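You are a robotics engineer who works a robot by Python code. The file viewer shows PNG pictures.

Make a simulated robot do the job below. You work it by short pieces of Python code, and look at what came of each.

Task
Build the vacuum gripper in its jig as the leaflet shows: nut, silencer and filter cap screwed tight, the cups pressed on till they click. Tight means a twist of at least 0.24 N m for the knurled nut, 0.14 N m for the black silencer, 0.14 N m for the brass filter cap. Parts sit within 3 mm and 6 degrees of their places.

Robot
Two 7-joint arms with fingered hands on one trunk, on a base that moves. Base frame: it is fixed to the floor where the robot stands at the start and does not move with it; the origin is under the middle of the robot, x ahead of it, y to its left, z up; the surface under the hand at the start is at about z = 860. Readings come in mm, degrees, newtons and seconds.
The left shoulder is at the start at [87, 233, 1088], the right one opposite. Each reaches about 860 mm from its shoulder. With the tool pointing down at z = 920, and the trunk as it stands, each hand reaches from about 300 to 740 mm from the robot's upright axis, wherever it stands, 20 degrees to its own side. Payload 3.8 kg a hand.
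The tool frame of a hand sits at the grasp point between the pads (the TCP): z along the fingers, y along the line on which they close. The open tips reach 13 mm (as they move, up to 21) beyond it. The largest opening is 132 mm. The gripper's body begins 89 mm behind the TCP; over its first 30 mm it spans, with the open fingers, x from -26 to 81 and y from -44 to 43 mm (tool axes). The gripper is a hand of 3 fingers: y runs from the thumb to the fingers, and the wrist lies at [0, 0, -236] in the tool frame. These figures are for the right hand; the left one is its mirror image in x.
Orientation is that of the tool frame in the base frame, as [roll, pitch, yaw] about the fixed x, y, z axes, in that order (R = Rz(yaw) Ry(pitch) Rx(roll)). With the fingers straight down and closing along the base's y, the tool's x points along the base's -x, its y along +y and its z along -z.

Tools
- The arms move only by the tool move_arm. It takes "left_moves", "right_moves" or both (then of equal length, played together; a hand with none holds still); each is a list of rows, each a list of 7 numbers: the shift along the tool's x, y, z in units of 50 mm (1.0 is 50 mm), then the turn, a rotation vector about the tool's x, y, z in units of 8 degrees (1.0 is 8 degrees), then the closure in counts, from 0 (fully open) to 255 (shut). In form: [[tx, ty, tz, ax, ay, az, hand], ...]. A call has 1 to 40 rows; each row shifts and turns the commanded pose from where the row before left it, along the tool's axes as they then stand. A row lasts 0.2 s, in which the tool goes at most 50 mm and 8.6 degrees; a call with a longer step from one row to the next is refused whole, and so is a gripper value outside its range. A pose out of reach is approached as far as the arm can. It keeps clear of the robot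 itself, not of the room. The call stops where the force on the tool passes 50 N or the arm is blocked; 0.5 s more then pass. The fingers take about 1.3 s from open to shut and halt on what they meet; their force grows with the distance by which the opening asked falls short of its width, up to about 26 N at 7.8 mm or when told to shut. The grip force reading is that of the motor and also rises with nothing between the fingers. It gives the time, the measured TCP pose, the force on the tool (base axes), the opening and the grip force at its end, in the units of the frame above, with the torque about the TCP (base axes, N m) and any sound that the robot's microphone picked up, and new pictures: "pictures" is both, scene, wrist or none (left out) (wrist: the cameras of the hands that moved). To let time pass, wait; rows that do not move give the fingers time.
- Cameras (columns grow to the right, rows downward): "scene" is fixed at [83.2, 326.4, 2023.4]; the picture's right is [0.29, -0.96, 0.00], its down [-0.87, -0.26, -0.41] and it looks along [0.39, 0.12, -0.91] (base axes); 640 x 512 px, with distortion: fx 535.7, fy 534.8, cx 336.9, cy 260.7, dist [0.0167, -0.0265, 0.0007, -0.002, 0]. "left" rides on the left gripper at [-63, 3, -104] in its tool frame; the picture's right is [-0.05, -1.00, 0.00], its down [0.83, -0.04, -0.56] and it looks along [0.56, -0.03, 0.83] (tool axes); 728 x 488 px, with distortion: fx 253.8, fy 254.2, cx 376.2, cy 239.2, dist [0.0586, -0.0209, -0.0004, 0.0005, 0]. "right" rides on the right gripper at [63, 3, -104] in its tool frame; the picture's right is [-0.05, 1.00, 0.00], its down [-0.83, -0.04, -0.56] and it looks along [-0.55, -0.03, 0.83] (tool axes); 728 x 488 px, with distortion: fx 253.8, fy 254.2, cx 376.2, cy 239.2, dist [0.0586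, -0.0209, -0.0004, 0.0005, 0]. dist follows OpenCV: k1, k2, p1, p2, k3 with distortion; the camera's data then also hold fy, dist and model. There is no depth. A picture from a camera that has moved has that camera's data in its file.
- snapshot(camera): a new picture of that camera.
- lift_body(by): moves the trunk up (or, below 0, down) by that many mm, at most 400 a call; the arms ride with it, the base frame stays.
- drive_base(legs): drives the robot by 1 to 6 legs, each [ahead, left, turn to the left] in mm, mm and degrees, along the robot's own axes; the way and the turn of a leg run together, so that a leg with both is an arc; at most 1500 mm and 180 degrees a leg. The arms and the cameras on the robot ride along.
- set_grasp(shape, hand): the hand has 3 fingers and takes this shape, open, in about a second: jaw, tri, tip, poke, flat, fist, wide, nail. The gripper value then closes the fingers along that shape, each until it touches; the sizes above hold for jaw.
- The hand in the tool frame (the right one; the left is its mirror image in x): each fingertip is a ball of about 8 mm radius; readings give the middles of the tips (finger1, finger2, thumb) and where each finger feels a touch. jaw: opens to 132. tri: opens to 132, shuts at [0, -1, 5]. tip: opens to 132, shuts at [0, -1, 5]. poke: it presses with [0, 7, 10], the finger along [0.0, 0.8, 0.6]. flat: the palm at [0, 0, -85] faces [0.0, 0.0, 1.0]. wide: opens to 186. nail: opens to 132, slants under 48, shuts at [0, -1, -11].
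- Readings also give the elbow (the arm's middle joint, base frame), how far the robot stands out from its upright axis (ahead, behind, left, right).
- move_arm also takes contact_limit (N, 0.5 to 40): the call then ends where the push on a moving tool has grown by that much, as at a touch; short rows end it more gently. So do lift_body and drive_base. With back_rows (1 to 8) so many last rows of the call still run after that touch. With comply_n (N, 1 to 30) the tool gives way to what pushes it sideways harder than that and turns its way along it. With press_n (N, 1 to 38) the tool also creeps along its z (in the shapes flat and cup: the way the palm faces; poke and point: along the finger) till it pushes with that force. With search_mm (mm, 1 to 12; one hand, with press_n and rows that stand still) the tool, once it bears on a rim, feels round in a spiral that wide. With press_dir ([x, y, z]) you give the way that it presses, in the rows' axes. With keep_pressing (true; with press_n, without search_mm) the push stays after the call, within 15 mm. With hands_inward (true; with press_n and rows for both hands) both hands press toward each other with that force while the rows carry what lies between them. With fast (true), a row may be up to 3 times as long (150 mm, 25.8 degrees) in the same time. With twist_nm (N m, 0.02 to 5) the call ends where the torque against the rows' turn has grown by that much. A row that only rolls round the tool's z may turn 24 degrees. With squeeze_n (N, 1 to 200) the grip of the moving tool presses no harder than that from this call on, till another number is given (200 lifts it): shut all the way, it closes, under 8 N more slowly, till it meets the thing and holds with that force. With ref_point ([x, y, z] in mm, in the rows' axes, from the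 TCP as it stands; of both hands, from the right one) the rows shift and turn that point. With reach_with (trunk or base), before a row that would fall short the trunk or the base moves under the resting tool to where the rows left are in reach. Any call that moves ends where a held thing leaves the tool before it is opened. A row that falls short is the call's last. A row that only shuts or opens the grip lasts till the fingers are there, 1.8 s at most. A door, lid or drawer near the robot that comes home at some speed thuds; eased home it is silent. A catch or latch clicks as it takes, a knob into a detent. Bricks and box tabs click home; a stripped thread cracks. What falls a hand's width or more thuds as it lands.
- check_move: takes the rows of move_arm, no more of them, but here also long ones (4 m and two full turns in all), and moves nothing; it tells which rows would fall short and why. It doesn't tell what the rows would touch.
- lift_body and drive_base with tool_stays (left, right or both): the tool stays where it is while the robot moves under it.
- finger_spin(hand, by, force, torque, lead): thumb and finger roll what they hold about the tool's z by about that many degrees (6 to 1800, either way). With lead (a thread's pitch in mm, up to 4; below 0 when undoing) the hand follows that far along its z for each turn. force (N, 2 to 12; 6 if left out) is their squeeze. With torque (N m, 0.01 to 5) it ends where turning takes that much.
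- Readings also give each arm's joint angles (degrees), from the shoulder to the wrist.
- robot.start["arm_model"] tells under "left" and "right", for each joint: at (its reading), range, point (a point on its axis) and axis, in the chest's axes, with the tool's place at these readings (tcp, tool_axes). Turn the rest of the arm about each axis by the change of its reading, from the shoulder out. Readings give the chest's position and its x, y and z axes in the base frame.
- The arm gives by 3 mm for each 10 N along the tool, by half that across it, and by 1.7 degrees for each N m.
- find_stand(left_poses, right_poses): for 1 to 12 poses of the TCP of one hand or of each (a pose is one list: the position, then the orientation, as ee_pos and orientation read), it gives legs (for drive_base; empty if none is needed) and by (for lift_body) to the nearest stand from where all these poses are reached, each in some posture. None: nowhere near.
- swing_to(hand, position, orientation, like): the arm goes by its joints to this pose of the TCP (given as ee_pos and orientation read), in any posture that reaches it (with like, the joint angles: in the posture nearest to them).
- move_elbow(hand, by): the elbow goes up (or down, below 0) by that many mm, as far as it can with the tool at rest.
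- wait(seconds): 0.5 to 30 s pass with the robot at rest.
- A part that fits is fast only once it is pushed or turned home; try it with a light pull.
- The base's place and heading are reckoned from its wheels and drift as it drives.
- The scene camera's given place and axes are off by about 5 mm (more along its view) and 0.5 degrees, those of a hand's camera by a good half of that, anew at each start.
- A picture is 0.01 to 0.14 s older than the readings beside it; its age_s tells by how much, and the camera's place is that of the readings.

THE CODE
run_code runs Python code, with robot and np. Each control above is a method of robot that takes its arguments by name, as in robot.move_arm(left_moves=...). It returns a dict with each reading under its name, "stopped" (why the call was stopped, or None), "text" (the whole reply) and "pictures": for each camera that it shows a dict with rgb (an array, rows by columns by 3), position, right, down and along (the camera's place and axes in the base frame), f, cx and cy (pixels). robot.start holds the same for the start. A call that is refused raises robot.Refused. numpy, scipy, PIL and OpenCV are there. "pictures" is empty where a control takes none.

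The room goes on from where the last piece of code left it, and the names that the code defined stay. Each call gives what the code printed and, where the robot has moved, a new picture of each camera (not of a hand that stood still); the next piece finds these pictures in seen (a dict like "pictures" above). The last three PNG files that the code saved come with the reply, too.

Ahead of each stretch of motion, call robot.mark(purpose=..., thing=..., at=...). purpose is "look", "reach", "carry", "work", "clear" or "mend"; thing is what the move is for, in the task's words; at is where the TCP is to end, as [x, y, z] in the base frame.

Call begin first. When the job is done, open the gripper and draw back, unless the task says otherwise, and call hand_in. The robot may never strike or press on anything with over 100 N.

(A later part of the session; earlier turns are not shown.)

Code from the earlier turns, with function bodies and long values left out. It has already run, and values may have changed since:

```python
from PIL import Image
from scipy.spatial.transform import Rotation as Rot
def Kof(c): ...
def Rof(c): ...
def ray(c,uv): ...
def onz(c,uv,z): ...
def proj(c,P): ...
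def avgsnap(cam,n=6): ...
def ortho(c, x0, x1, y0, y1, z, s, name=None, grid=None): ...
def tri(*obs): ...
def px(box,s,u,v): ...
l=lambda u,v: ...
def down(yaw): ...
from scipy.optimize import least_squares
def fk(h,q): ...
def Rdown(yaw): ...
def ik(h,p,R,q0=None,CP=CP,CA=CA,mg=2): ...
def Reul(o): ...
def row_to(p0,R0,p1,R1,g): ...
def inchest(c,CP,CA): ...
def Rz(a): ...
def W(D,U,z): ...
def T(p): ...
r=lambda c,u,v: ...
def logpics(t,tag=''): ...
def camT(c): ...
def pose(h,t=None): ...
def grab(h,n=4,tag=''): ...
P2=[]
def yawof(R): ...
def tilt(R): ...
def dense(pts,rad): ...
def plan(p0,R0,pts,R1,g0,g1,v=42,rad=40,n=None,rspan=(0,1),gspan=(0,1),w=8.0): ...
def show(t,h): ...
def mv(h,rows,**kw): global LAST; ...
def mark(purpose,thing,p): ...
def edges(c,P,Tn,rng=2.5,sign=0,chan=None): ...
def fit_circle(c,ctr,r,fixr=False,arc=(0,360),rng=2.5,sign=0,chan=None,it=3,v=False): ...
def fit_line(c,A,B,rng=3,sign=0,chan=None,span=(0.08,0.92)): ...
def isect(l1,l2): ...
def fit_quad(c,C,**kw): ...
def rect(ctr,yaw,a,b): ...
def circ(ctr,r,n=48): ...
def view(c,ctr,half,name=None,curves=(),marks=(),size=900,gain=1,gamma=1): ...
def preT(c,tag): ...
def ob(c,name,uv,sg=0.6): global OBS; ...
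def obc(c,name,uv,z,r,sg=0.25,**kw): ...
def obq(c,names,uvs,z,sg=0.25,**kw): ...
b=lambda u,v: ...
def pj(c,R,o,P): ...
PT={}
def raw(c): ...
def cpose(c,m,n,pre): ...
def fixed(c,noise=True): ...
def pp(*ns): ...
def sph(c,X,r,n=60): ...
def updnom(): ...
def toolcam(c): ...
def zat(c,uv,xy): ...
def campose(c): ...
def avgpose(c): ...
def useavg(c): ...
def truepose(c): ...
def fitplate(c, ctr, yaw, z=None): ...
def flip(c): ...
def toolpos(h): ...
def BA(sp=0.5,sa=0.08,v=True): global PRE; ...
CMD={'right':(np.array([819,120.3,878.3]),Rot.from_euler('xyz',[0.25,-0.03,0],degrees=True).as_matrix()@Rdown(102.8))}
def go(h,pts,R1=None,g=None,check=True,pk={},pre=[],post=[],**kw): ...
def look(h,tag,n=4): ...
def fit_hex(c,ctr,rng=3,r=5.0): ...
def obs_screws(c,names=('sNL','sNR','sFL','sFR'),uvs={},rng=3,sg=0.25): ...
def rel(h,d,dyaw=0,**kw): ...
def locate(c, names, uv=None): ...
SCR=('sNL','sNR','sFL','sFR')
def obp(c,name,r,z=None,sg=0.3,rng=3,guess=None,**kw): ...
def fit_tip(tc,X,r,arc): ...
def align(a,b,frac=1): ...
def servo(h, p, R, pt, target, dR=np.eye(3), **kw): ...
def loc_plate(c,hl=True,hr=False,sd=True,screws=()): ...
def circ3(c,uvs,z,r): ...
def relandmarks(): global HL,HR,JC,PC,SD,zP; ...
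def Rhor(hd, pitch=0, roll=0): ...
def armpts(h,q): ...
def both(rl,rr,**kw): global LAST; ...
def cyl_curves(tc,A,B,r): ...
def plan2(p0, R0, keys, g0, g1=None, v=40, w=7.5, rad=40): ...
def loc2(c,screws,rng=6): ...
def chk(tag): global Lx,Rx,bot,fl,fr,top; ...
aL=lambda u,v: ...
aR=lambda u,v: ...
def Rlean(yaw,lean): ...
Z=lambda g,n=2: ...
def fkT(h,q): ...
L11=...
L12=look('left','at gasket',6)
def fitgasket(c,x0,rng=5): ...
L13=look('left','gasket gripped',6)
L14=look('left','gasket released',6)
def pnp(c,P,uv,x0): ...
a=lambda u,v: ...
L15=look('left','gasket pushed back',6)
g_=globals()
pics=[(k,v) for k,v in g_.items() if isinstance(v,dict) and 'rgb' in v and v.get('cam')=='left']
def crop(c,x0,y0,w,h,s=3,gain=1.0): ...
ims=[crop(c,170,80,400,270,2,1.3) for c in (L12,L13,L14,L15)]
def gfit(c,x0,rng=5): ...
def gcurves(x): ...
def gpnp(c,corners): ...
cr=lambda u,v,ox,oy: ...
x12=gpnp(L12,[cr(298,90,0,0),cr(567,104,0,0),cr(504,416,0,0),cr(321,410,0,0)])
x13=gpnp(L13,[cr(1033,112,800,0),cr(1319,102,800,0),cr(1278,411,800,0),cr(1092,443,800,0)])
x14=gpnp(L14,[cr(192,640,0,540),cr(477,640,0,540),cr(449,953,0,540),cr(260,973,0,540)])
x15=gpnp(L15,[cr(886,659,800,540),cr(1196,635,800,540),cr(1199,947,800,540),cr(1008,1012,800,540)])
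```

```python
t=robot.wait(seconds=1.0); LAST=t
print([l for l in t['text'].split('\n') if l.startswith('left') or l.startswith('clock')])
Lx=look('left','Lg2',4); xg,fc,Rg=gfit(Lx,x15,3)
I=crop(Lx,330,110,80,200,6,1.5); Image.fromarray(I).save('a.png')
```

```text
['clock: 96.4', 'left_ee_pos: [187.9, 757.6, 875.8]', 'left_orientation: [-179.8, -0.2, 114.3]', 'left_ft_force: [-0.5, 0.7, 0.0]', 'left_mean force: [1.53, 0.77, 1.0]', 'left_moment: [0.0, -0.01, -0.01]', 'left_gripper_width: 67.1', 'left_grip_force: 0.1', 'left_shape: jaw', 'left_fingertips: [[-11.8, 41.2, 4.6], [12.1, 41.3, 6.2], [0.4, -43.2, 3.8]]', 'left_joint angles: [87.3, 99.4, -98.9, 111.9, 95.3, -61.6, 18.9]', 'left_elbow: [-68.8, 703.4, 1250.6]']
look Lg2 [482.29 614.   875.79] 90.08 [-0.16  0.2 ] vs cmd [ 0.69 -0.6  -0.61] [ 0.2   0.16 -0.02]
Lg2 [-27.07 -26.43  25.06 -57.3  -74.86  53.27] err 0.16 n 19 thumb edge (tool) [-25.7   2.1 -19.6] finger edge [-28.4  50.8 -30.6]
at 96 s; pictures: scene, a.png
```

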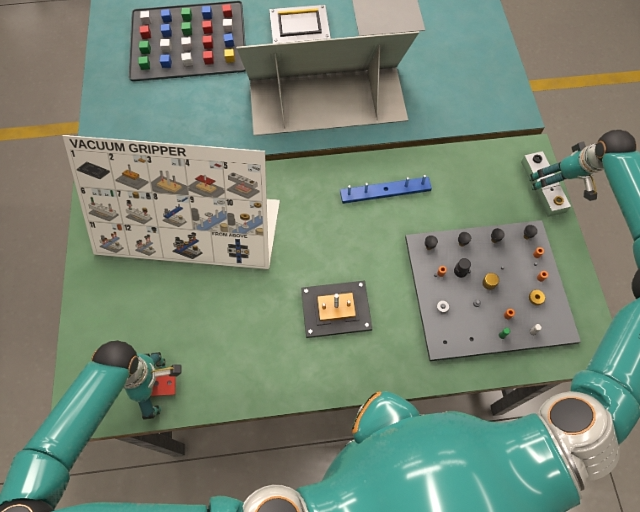

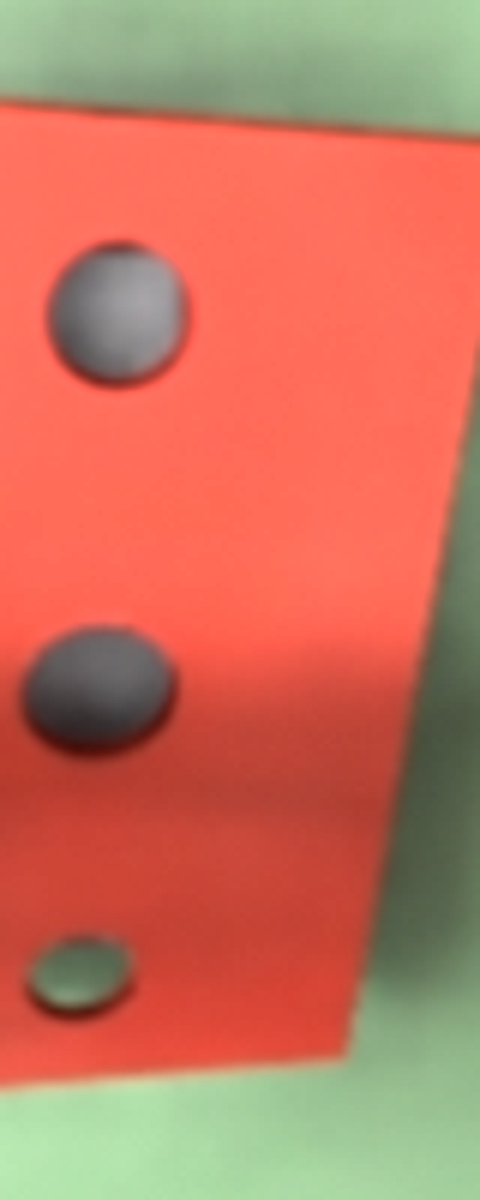

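```python
Image.fromarray(crop(Lx,170,80,400,270,3,1.3)).save('a.png')
```

```text
at 96 s; pictures: a.png
```

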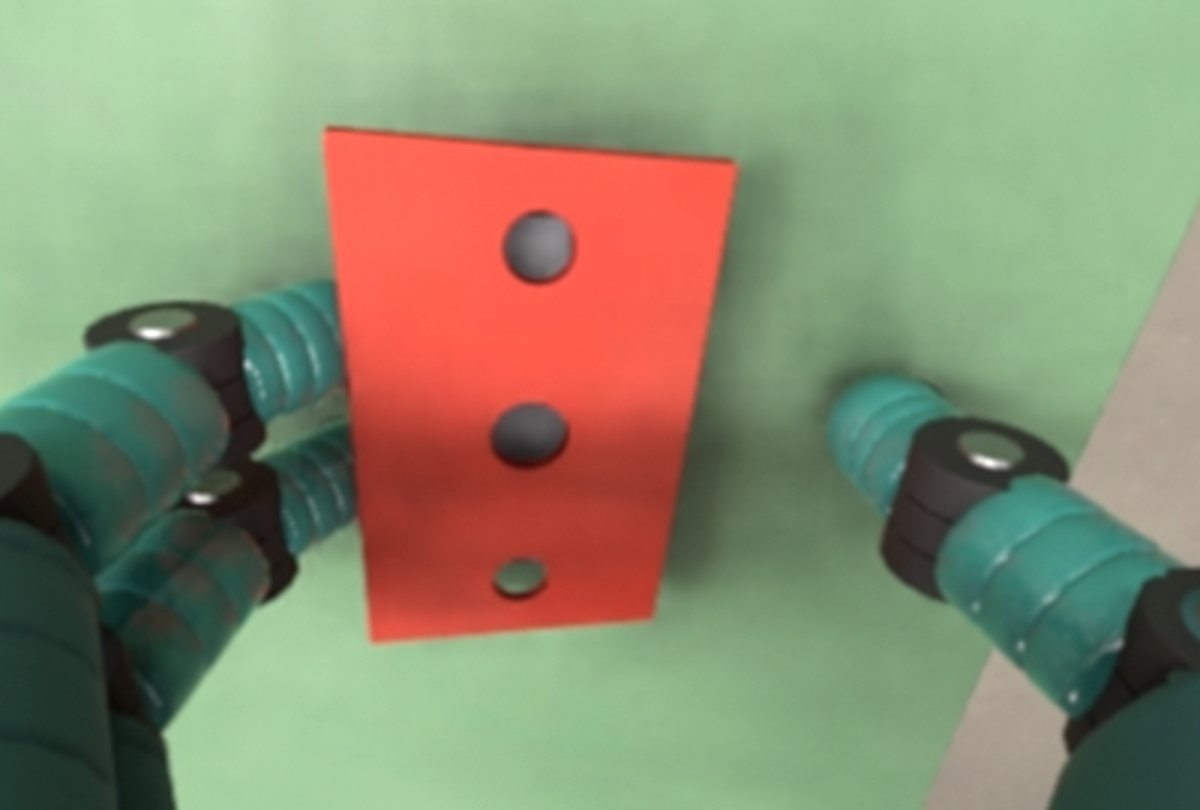

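```python
c3=lambda u,v:(u/3+170-.33,v/3+80-.33)
x0=gpnp(Lx,[c3(325,130),c3(738,163),c3(654,618),c3(371,642)])
xg,fc,Rg=gfit(Lx,x0,3)
def gworld(c,x):
    p,R=avgpose(c); F=np.diag([1,-1,-1.]); Rg=Rot.from_euler('xyz',x[3:],degrees=True).as_matrix()
    pw=p+R@F@x[:3]; Rw=R@F@Rg
    print('ctr',np.round(pw,1),'near edge',np.round(pw+Rw@[0,25,0],1),'far edge',np.round(pw+Rw@[0,-25,0],1),'yaw of long axis',np.degrees(np.arctan2(Rw[1,0],Rw[0,0])).round(1),'normal',np.round(Rw[:,2],3))
    return pw,Rw
gworld(Lx,xg); gworld(L12,gfit(L12,x12,3)[0]);
```

```text
Lg2 [  0.91 -12.27   0.39 -12.91  -1.04  -3.61] err 0.10 n 130 thumb edge (tool) [  2.6 -12.    5.2] finger edge [-0.7 36.6 -6. ]
ctr [494.6 614.9 876.1] near edge [470.2 616.6 870.6] far edge [518.9 613.3 881.7] yaw of long axis 86.5 normal [-0.22 -0.01  0.97]
at gasket [ 0.48  2.92 -1.84 -0.08 -0.28  0.09] err 0.10 n 130 thumb edge (tool) [  0.4 -27.9   1.9] finger edge [ 0.5 22.1  1.8]
ctr [499.4 612.8 874.5] near edge [474.4 612.7 874.5] far edge [524.4 612.9 874.5] yaw of long axis 90.2 normal [ 0.   -0.01  1.  ]
at 96 s; pictures: none, as the robot has not moved
```

```python
mark('mend','gasket',[497,614.6,878])
t=rel('left',[15,0.3,1.8],pk=dict(v=5),post=Z(124,3))
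Lx=look('left','gasket flat?',4)
Image.fromarray(crop(Lx,170,80,400,270,3,1.3)).save('a.png')
print([l for l in t['text'].split('\n') if l.startswith('left') or l.startswith('clock')])
```

```text
left p [496.5 613.7 877.2] yaw 90.1 tilt [-0.1  0.2] F [-0.5   0.11  0.4 ] M [0.03 0.01 0.01] w 67.4 gf 0.1 stop: None
   > left joints allow a turn about the tool's z of: [190.0, -150.0]
   tips [[-12.6, 42.2, 5.2], [12.1, 41.8, 5.5], [0.4, -43.2, 3.8]] q [87.6, 97.2, -98.1, 109.1, 96.4, -62.6, 18.3]
look gasket flat? [496.44 614.34 877.85] 90.08 [-0.08  0.17] vs cmd [-0.16 -0.56 -0.35] [ 0.17  0.08 -0.02]
['clock: 98.0', 'left_ee_pos: [201.3, 763.3, 877.2]', 'left_orientation: [-179.9, -0.2, 114.3]', 'left_ft_force: [-0.5, -0.1, 0.4]', 'left_mean force: [-0.11, -0.59, -0.06]', 'left_moment: [0.02, 0.02, 0.01]', 'left_gripper_width: 67.4', 'left_grip_force: 0.1', 'left_shape: jaw', 'left_fingertips: [[-12.6, 42.2, 5.2], [12.1, 41.8, 5.5], [0.4, -43.2, 3.8]]', 'left_joint angles: [87.6, 97.2, -98.1, 109.1, 96.4, -62.6, 18.3]', 'left_elbow: [-59.4, 704.8, 1249.6]', "left joints allow a turn about the tool's z of: [190.0, -150.0]"]
at 98 s; pictures: scene, left, a.png
```

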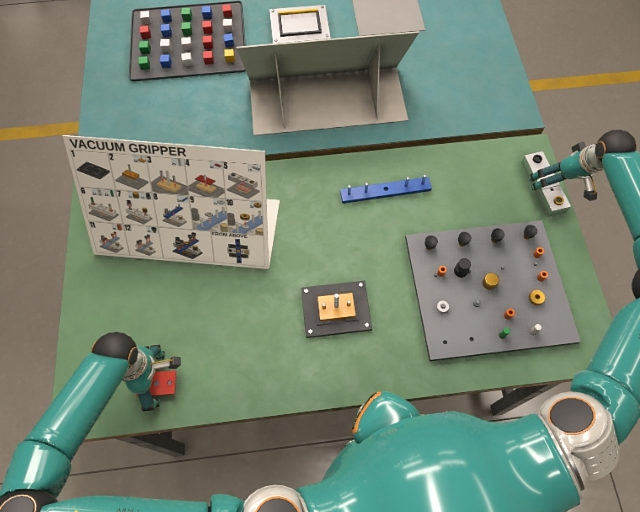

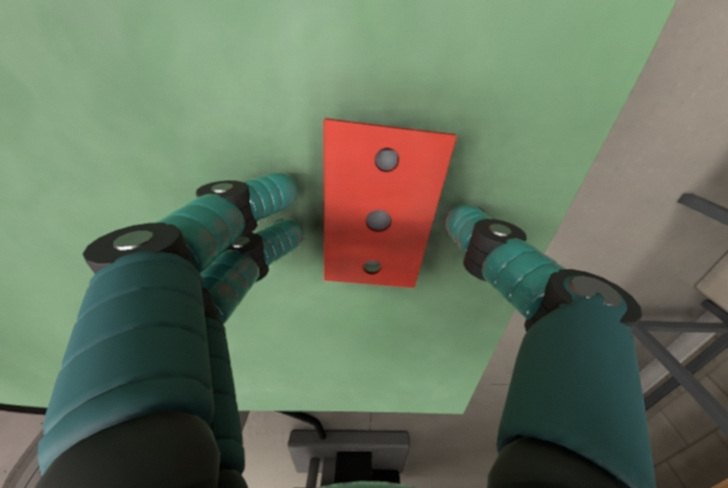

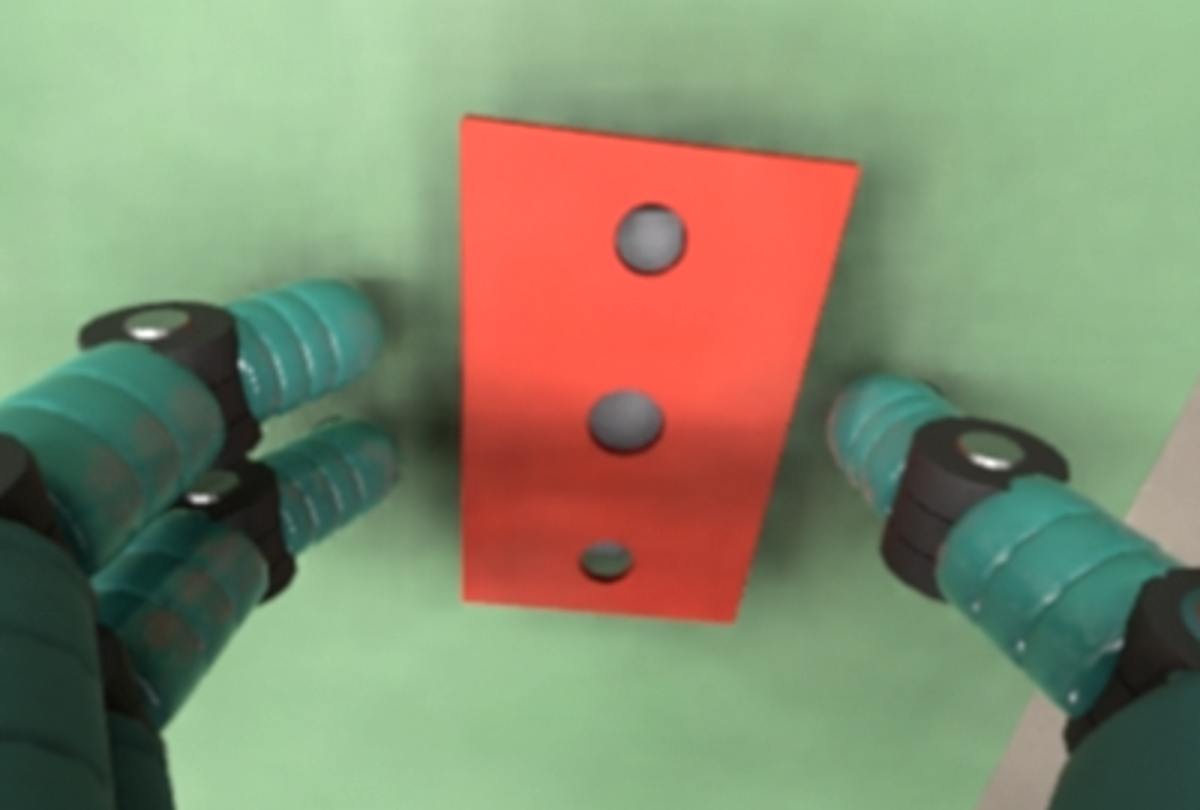

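```python
x0=gpnp(Lx,[c3(462,120),c3(860,165),c3(736,622),c3(463,601)])
xg,fc,Rg=gfit(Lx,x0,3); gworld(Lx,xg);
```

```text
gasket flat? [ 0.17  2.1  -3.43 -0.28 -0.19 -3.74] err 0.11 n 130 thumb edge (tool) [  1.8 -27.    3.5] finger edge [-1.5 22.8  3.3]
ctr [494.3 614.5 874.4] near edge [469.4 616.1 874.3] far edge [519.3 612.9 874.5] yaw of long axis 86.3 normal [-0.   -0.01  1.  ]
at 98 s; pictures: none, as the robot has not moved
```

```python
mark('mend','gasket',[495.3,614.5,878])
p,R=CMD['left']
t=go('left',[p+[-1.4,0,0]],Rz(-3.7)@R,g=138,pk=dict(n=3),post=[[0,0,0,0,0,0,g] for g in (146,154,162,170,170,170)],squeeze_n=5)
Lx=look('left','gasket gripped 2',4)
Image.fromarray(crop(Lx,170,80,400,270,3,1.3)).save('a.png')
print([l for l in t['text'].split('\n') if l.startswith('left') or l.startswith('clock')])
xg,fc,Rg=gfit(Lx,[0.2,1,-3.4,0,0,0],4); gworld(Lx,xg);
```

```text
left p [496.45 615.04 877.7 ] yaw 86.3 tilt [-0.09  0.11] F [-0.87 -0.71  0.  ] M [-0.   -0.01  0.  ] w 47.5 gf 4.7 stop: None
   > left_touch: [[-11.9, 24.7, 5.0], [10.8, 24.8, 4.7], [0.2, -25.1, 4.4]]
   > left joints allow a turn about the tool's z of: [180.0, -150.0]
   tips [[-12.5, 32.1, 5.4], [12.3, 30.9, 5.0], [0.5, -32.1, 4.5]] q [87.4, 97.4, -97.8, 109.3, 96.3, -62.6, 14.4]
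look gasket gripped 2 [495.88 615.54 877.89] 86.27 [-0.05  0.11] vs cmd [ 0.68  0.64 -0.31] [ 0.11  0.05 -0.13]
['clock: 100.6', 'left_ee_pos: [200.7, 764.5, 877.7]', 'left_orientation: [-179.9, -0.1, 110.5]', 'left_ft_force: [-0.5, -1.0, 0.0]', 'left_mean force: [0.05, 0.09, 0.01]', 'left_moment: [0.0, -0.01, 0.0]', 'left_gripper_width: 47.5', 'left_grip_force: 4.7', 'left_shape: jaw', 'left_fingertips: [[-12.5, 32.1, 5.4], [12.3, 30.9, 5.0], [0.5, -32.1, 4.5]]', 'left_touch: [[-11.9, 24.7, 5.0], [10.8, 24.8, 4.7], [0.2, -25.1, 4.4]]', 'left_joint angles: [87.4, 97.4, -97.8, 109.3, 96.3, -62.6, 14.4]', 'left_elbow: [-59.0, 710.1, 1248.6]', "left joints allow a turn about the tool's z of: [180.0, -150.0]"]
gasket gripped 2 [ 0.14 -0.29 -3.27  0.7  -0.12  0.59] err 0.10 n 130 thumb edge (tool) [ -0.1 -24.7   3. ] finger edge [ 0.4 25.3  3.6]
ctr [496.2 615.7 874.6] near edge [471.2 617.  874.9] far edge [521.1 614.3 874.3] yaw of long axis 86.9 normal [ 0.01 -0.01  1.  ]
at 101 s; pictures: scene, left, a.png
```

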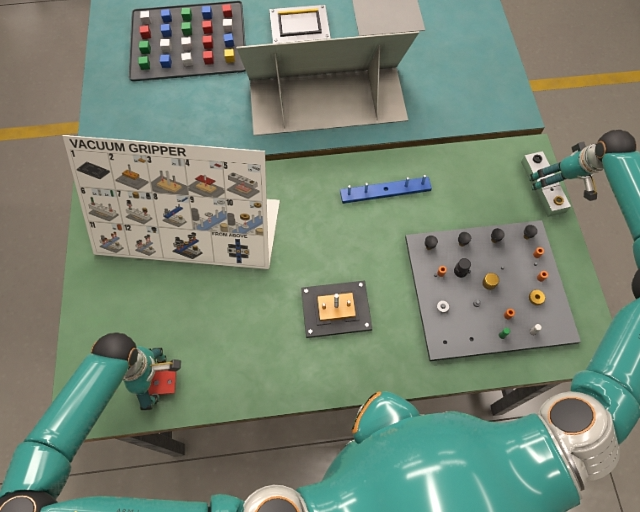

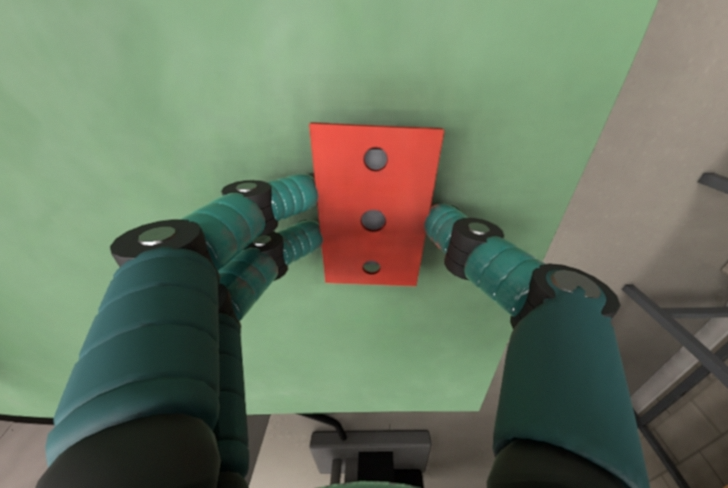

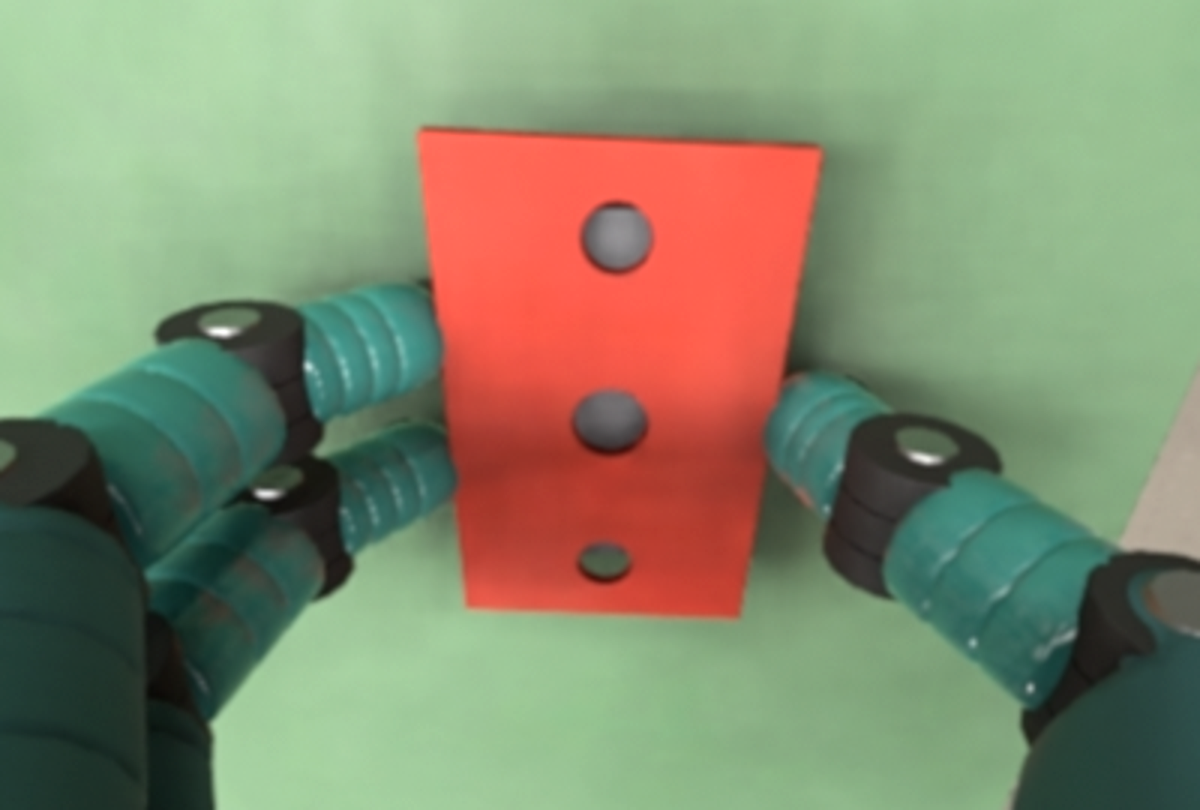

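```python
tgt=np.array([619.6-0.3,214.1-0.1,966.])
mark('carry','gasket',[619.4,214,897])
p,R=CMD['left']
t=go('left',[p+[0,0,45],[560,420,975],tgt+[0,0,6],tgt],89.5,pk=dict(v=32,rad=40))
Lx=look('left','gasket over stud',4)
xg,fc,Rg=gfit(Lx,xg,4); gworld(Lx,xg);
Image.fromarray(Lx['rgb']).resize((1456,976),Image.BICUBIC).save('a.png')
```

```text
left p [619.76 212.96 963.9 ] yaw 89.4 tilt [-0.4 -0.1] F [ 0.14 -0.17  0.6 ] M [-0.02  0.01 -0.01] w 47.6 gf 5.4 stop: None
   > left_touch: [[-11.4, 25.6, 4.4], [11.0, 24.9, 4.9], [0.2, -25.3, 4.0]]
   > left joints allow a turn about the tool's z of: [240.0, -140.0]
   tips [[-12.5, 31.2, 5.2], [12.3, 30.9, 5.0], [0.5, -32.1, 4.5]] q [111.4, 41.2, -90.0, 98.1, 103.8, -76.4, 67.1]
look gasket over stud [619.25 212.42 964.21] 89.41 [-0.32 -0.11] vs cmd [-0.05 -1.58 -1.79] [-0.11  0.32 -0.09]
gasket over stud [ 0.25 -0.16 -3.18  0.1  -0.09  0.41] err 0.21 n 128 thumb edge (tool) [  0.1 -24.8   3.1] finger edge [ 0.4 25.2  3.2]
ctr [619.4 212.7 961. ] near edge [594.4 212.7 961.2] far edge [644.4 212.6 960.8] yaw of long axis 89.8 normal [0.01 0.   1.  ]
at 104 s; pictures: scene, left, a.png
```

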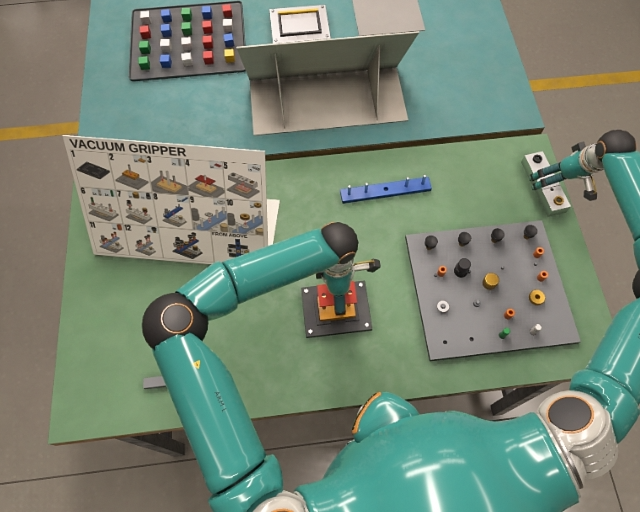

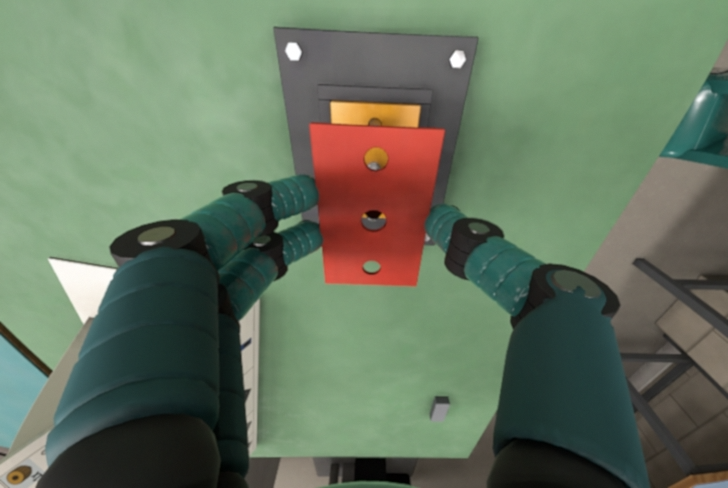

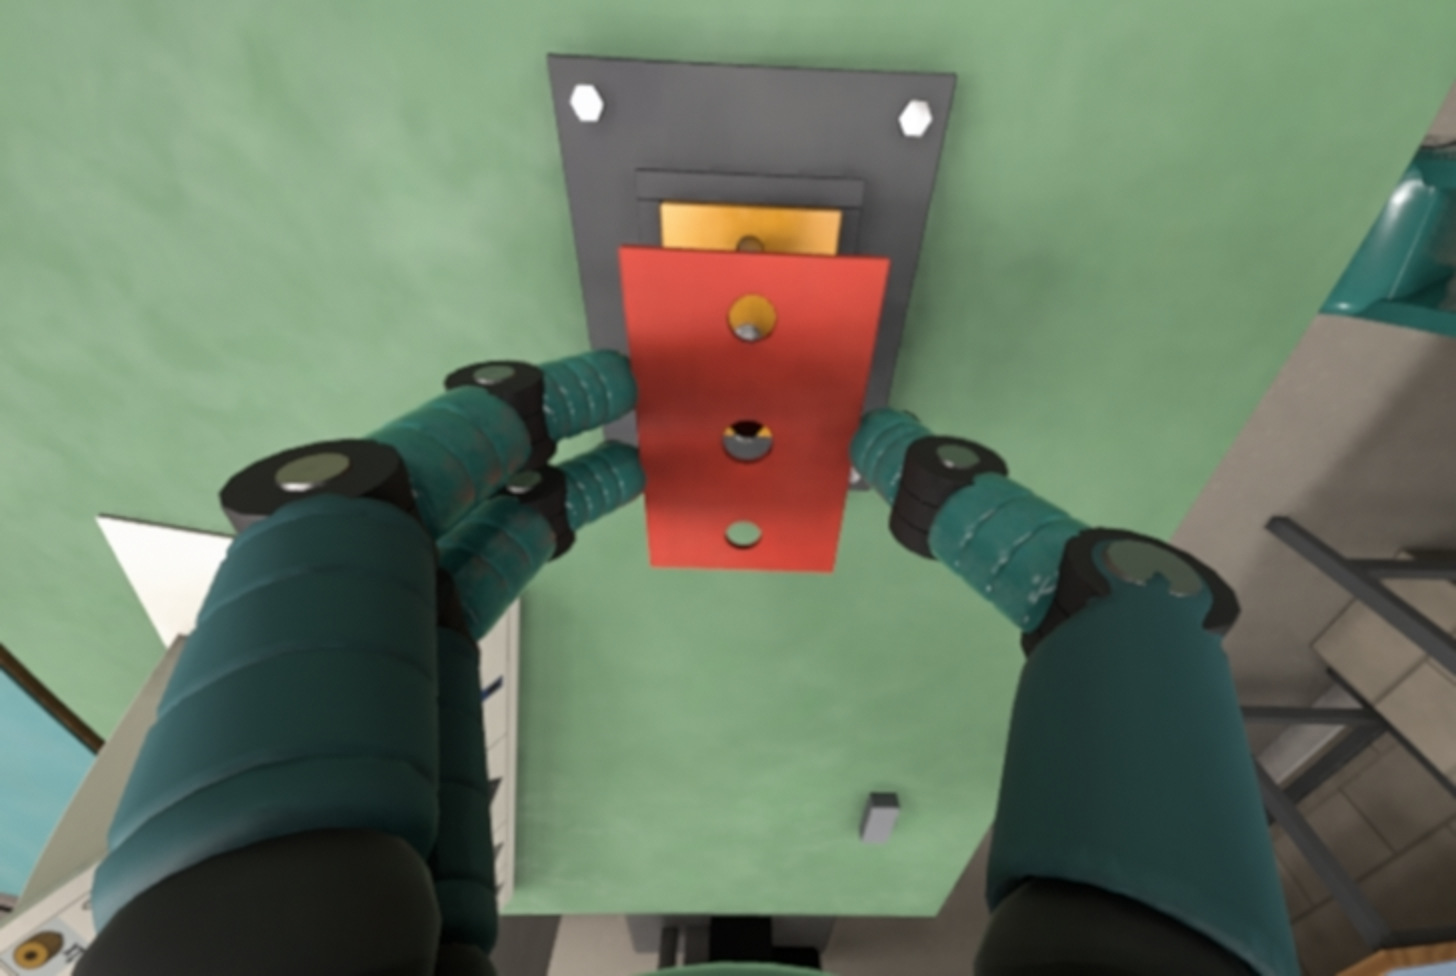

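```python
print({k:np.round(v,1) for k,v in PT.items()})
cx=fixed(Lx)
view(cx,[619.6,214.1,950.9],24,'a.png',curves=[circ([619.6,214.1,950.9],4),circ([619.6,214.1,949.9],5)],gain=1.3)
```

```text
{'b1': array([916.9, 146.2, 907.9]), 'b2': array([919.1, 103.2, 907.4]), 'b3': array([926.2,  -2. , 902.2]), 'b4': array([926.6, -44.5, 905.5]), 'barFL': array([933.4, 166.8, 872.5]), 'barNL': array([898.5, 164.8, 871.3]), 'barhole': array([921.5,  51.2, 872.3]), 'boFL': array([ 969.6, -315.6,  890.7]), 'boNL': array([ 799.5, -338.9,  891.1]), 'boNR': array([ 808.8, -388.9,  888.7]), 'bodyC': array([ 888.5, -352.1,  890.5]), 'c2': array([ 745.5, -106. ,  907.1]), 'c3': array([ 746.1, -186.2,  907.2]), 'c4': array([ 746. , -265.8,  907.2]), 'cap': array([ 550.6, -120.3,  900.9]), 'gC': array([498.8, 614.2, 873. ]), 'gL': array([498.9, 642.1, 873.9]), 'gR': array([498.8, 586. , 873.6]), 'green': array([ 511.1, -146.7,  909.3]), 'hL': array([811.2, 145.9, 874.3]), 'hR': array([823.6,  91.2, 874.3]), 'nut': array([ 586.7, -242.9,  889.6]), 'pFL': array([835.6, 163.7, 874.3]), 'pFR': array([853.4,  85.9, 874.3]), 'pNL': array([781.4, 151.3, 874.3]), 'pNR': array([799.3,  73.5, 874.3]), 'peg': array([ 590.8, -106.5,  886.3]), 'peg2': array([ 671.9, -186.7,  880. ]), 'pin1': array([510.9, -16.5, 893.1]), 'pin2': array([510.9, -76.4, 893.2]), 'portB': array([ 825.8, -361.3,  897. ]), 'portK': array([ 951. , -342.7,  897.7]), 'sFL': array([669. , 278. , 872.8]), 'sFR': array([669.2, 149.9, 872.9]), 'sNL': array([570.7, 277.7, 872.8]), 'sNR': array([571.3, 149.8, 872.8]), 'sil': array([675.4, -87.9, 918.2]), 'sl1': array([674.9, -40.3, 897.8]), 'sl2': array([ 554.7, -170.1,  897.6]), 'sl3': array([ 636.2, -269.9,  897.7]), 'sl4': array([ 695.9, -277.1,  897.7]), 'stud': array([817.4, 118.7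, 941.2]), 'tFL': array([785.5,  24.2, 874. ]), 'tFR': array([ 786.5, -315.3,  874.1]), 'tNL': array([476. ,  23.3, 874.1]), 'tNR': array([ 477.1, -315.7,  874. ]), 'washer': array([590.8, -26.2, 884.9]), 'white': array([ 511.2, -216.8,  909. ]), 'peg1': array([670.6, -25. , 881.8]), 'jHL': array([619.5, 242. , 883.9]), 'jHR': array([619.6, 186.1, 883.9]), 'jSD': array([619.6, 214.1, 950.9]), 'boFR': array([ 975.2, -364.8,  891.1])}
a.png origin (349, 189) scale 19
at 104 s; pictures: a.png
```

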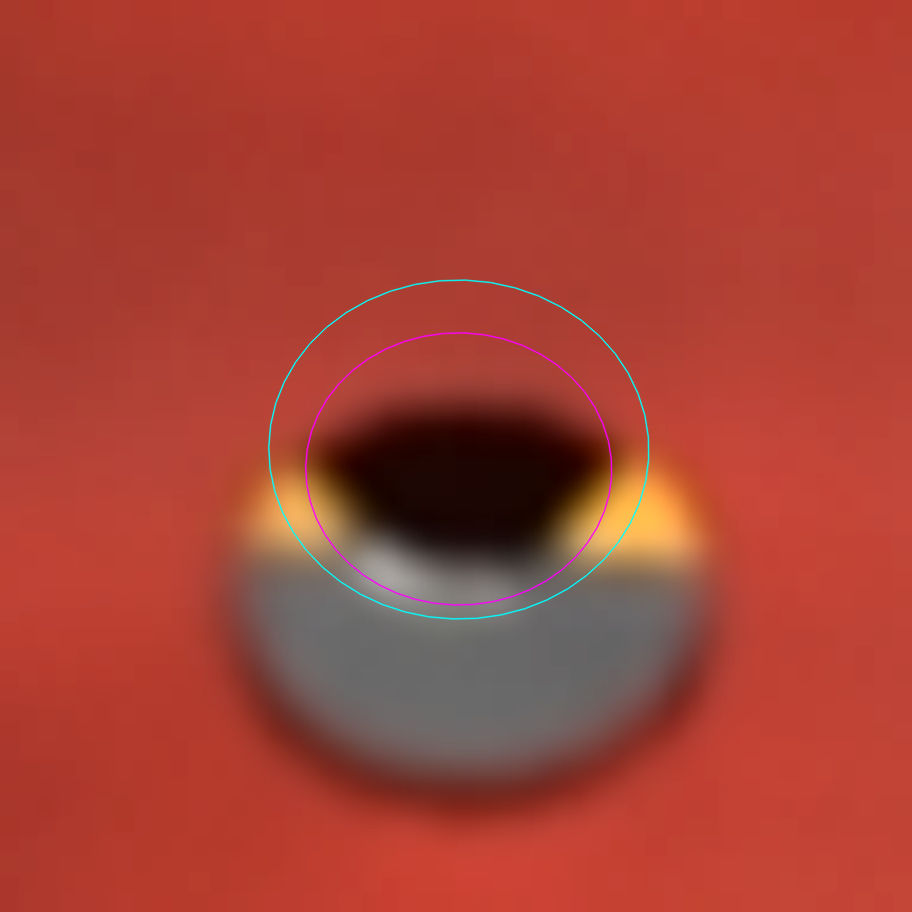

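```python
obs_screws(Lx,names=('sNR','sFR'),rng=4)
locate(Lx,SCR)
cx=fixed(Lx); p,R=truepose(Lx); print(p,yawof(R),tilt(R))
F=np.diag([1,-1,-1.]); Rg=Rot.from_euler('xyz',xg[3:],degrees=True).as_matrix(); pw=p+R@F@xg[:3]; Rw=R@F@Rg
print('gasket',pw,np.degrees(np.arctan2(Rw[1,0],Rw[0,0])),Rw[:,2])
view(cx,[619.6,214.1,950.9],24,'a.png',curves=[circ([619.6,214.1,950.9],4),circ([619.6,214.1,949.9],5),circ(pw,5.6)],gain=1.3)
view(cx,[619.6,186.1,904],(60,40),'b.png',curves=[circ([619.6,186.1,904],4),circ([619.6,186.1,883.9],4),np.vstack([rect([619.6,214.05,883.9],90,80,56)]*2)],gain=1.3);
```

```text
gasket over stud sNR [-0.27  0.28  0.  ] r 4.82 rms 0.10
gasket over stud sFR [-0.19  0.39  0.  ] r 4.84 rms 0.08
n [ 0.19 -0.28 -0.11 -0.02 -0.01 -0.03] res [-0.14  0.21  0.07 -0.32]
[619.48 212.11 964.08] 89.38221208153175 [-0.31 -0.12]
gasket [619.63 212.35 960.91] 89.79229262540785 [0.01 0.   1.  ]
a.png origin (349, 190) scale 19
b.png origin (315, 93) scale 8
at 104 s; pictures: a.png, b.png
```

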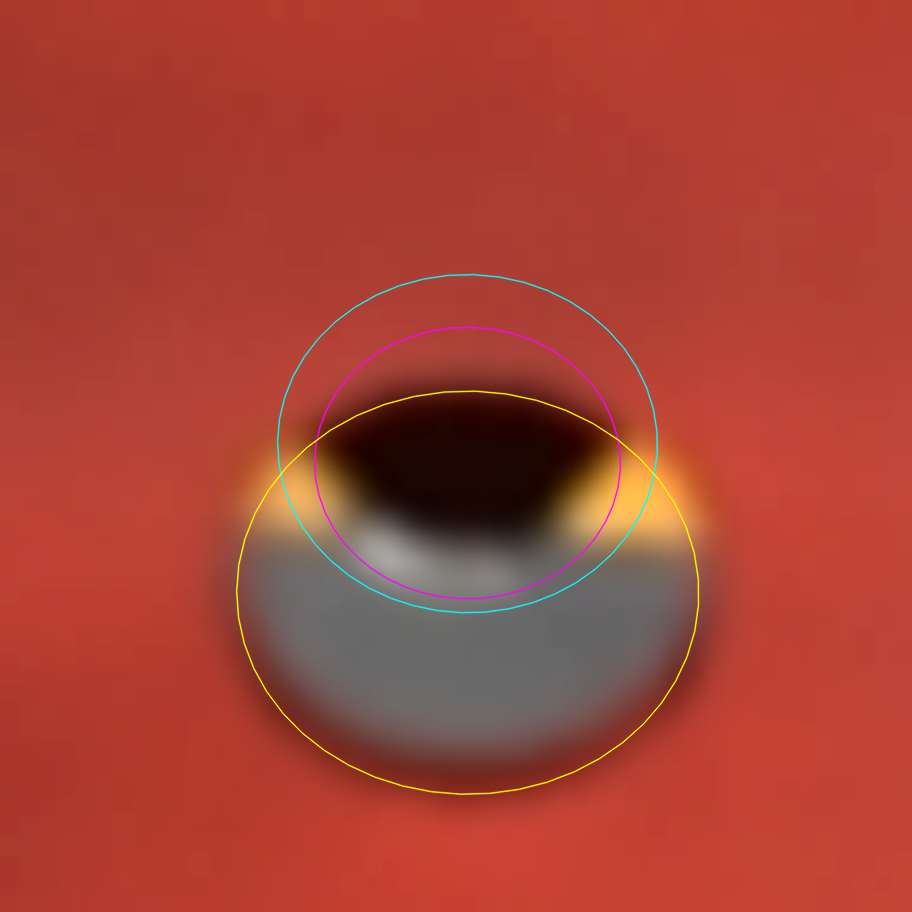

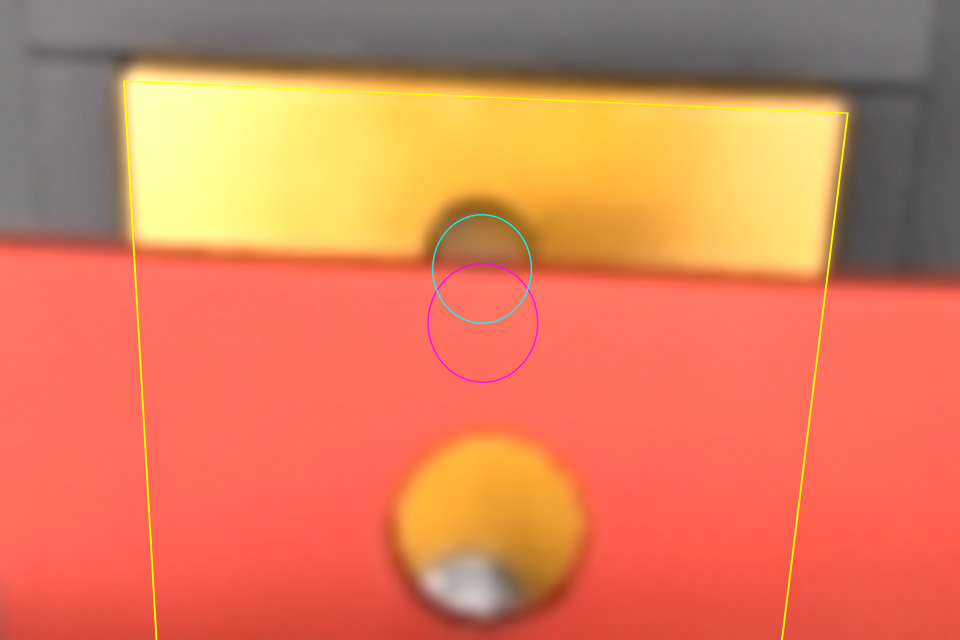

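```python
t=rel('left',[0,0.8,-8.5],0.3,pk=dict(v=3),contact_limit=2.0)
Lx=look('left','gasket at stud',4)
xg,fc,Rg=gfit(Lx,xg,3)
obs_screws(Lx,names=('sNR','sFR'),rng=4); locate(Lx,SCR)
cx=fixed(Lx); p,R=truepose(Lx); Rg=Rot.from_euler('xyz',xg[3:],degrees=True).as_matrix(); pw=p+R@F@xg[:3]; Rw=R@F@Rg
print('gasket',pw,np.degrees(np.arctan2(Rw[1,0],Rw[0,0])),Rw[:,2])
view(cx,[619.6,214.1,950.9],24,'a.png',curves=[circ([619.6,213.2,950.9],3.5),circ([619.6,213.2,949.4],5),circ(pw,5.6)],gain=1.3);
```

```text
left p [619.99 214.94 957.7 ] yaw 89.5 tilt [-0.2 -0.1] F [-0.34  0.7   0.5 ] M [-0.   -0.03 -0.01] w 47.6 gf 4.7 stop: None
   > left_touch: [[-12.3, 24.6, 5.5], [11.2, 25.0, 4.8], [-0.5, -25.3, 4.1]]
   > left joints allow a turn about the tool's z of: [240.0, -140.0]
   tips [[-12.5, 31.2, 5.2], [12.3, 30.9, 5.0], [0.5, -32.1, 4.5]] q [110.7, 41.4, -90.4, 98.4, 102.9, -75.8, 67.2]
look gasket at stud [619.34 214.7  957.5 ] 89.48 [-0.19 -0.07] vs cmd [ 0.04 -0.1  -0.  ] [-0.07  0.19 -0.32]
gasket at stud [ 0.23 -0.18 -3.12  0.14  0.01  0.4 ] err 0.20 n 127 thumb edge (tool) [  0.1 -24.8   3.1] finger edge [ 0.4 25.2  3.2]
gasket at stud sNR [0.37 0.14 0.  ] r 4.79 rms 0.10
gasket at stud sFR [0.33 0.54 0.  ] r 4.82 rms 0.06
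n [-0.27 -0.28  0.06 -0.02  0.01 -0.1 ] res [ 0.06  1.01  0.08 -1.06]
gasket [619.32 214.62 954.43] 89.786555574478 [0.01 0.   1.  ]
a.png origin (349, 192) scale 19
at 105 s; pictures: scene, left, a.png
```

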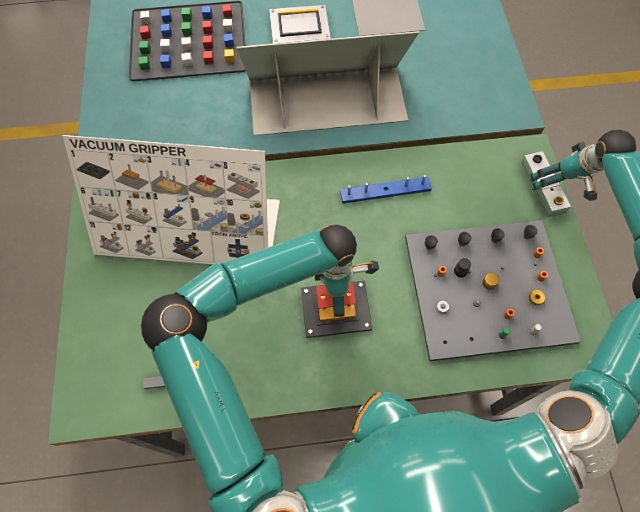

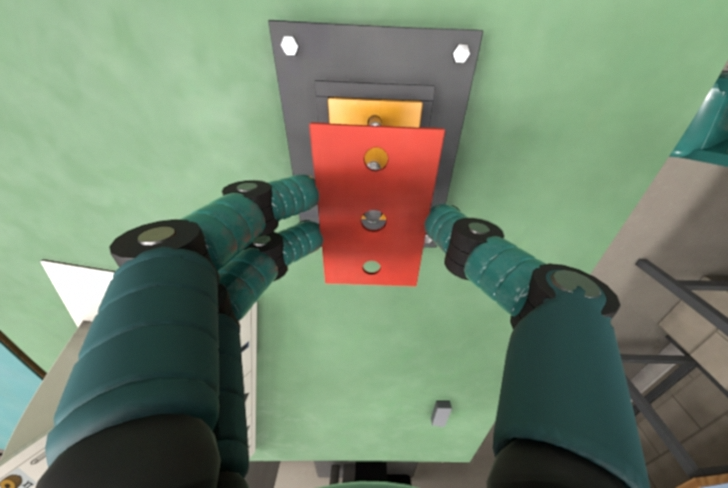

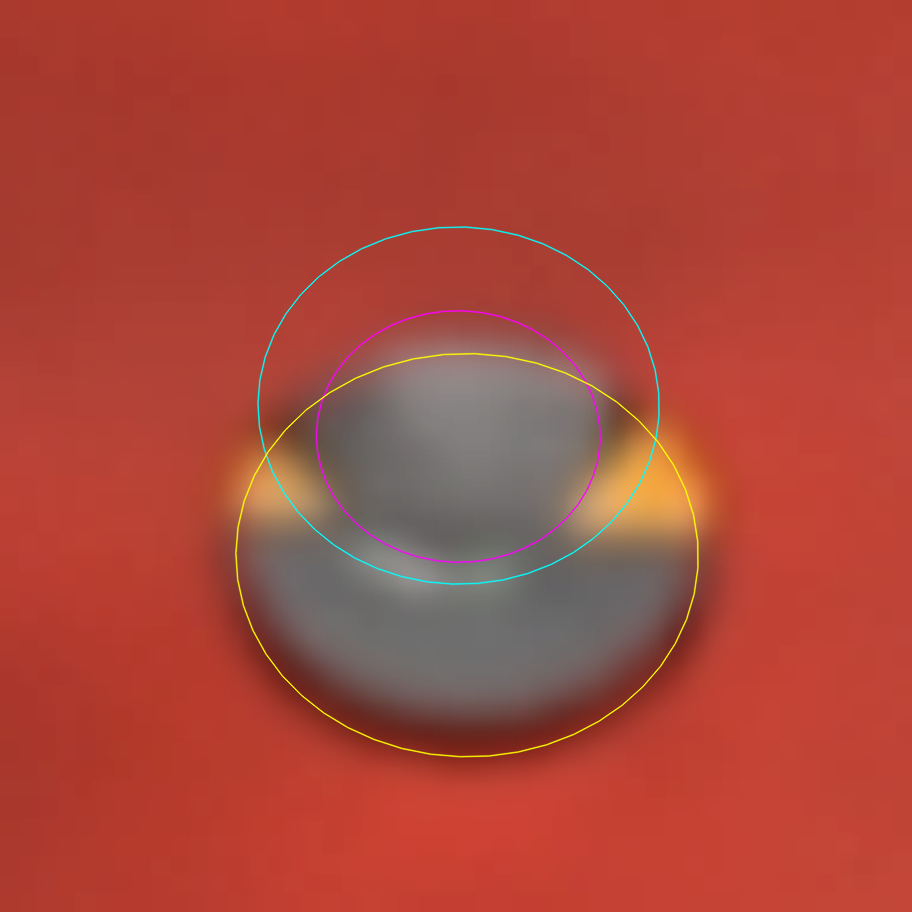

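```python
view(cx,[619.6,180,895],(52,30),'a.png',curves=[circ([619.6,185.1,904],3),circ([619.6,185.1,883.9],4),np.vstack([rect([619.6,213.05,883.9],90,80,56)]*2)],gain=1.0,size=1400)
view(cx,[619.6,214.1,950.9],18,'b.png',gain=1.8)
```

```text
a.png origin (323, 86) scale 13
b.png origin (355, 198) scale 25
at 105 s; pictures: a.png, b.png
```

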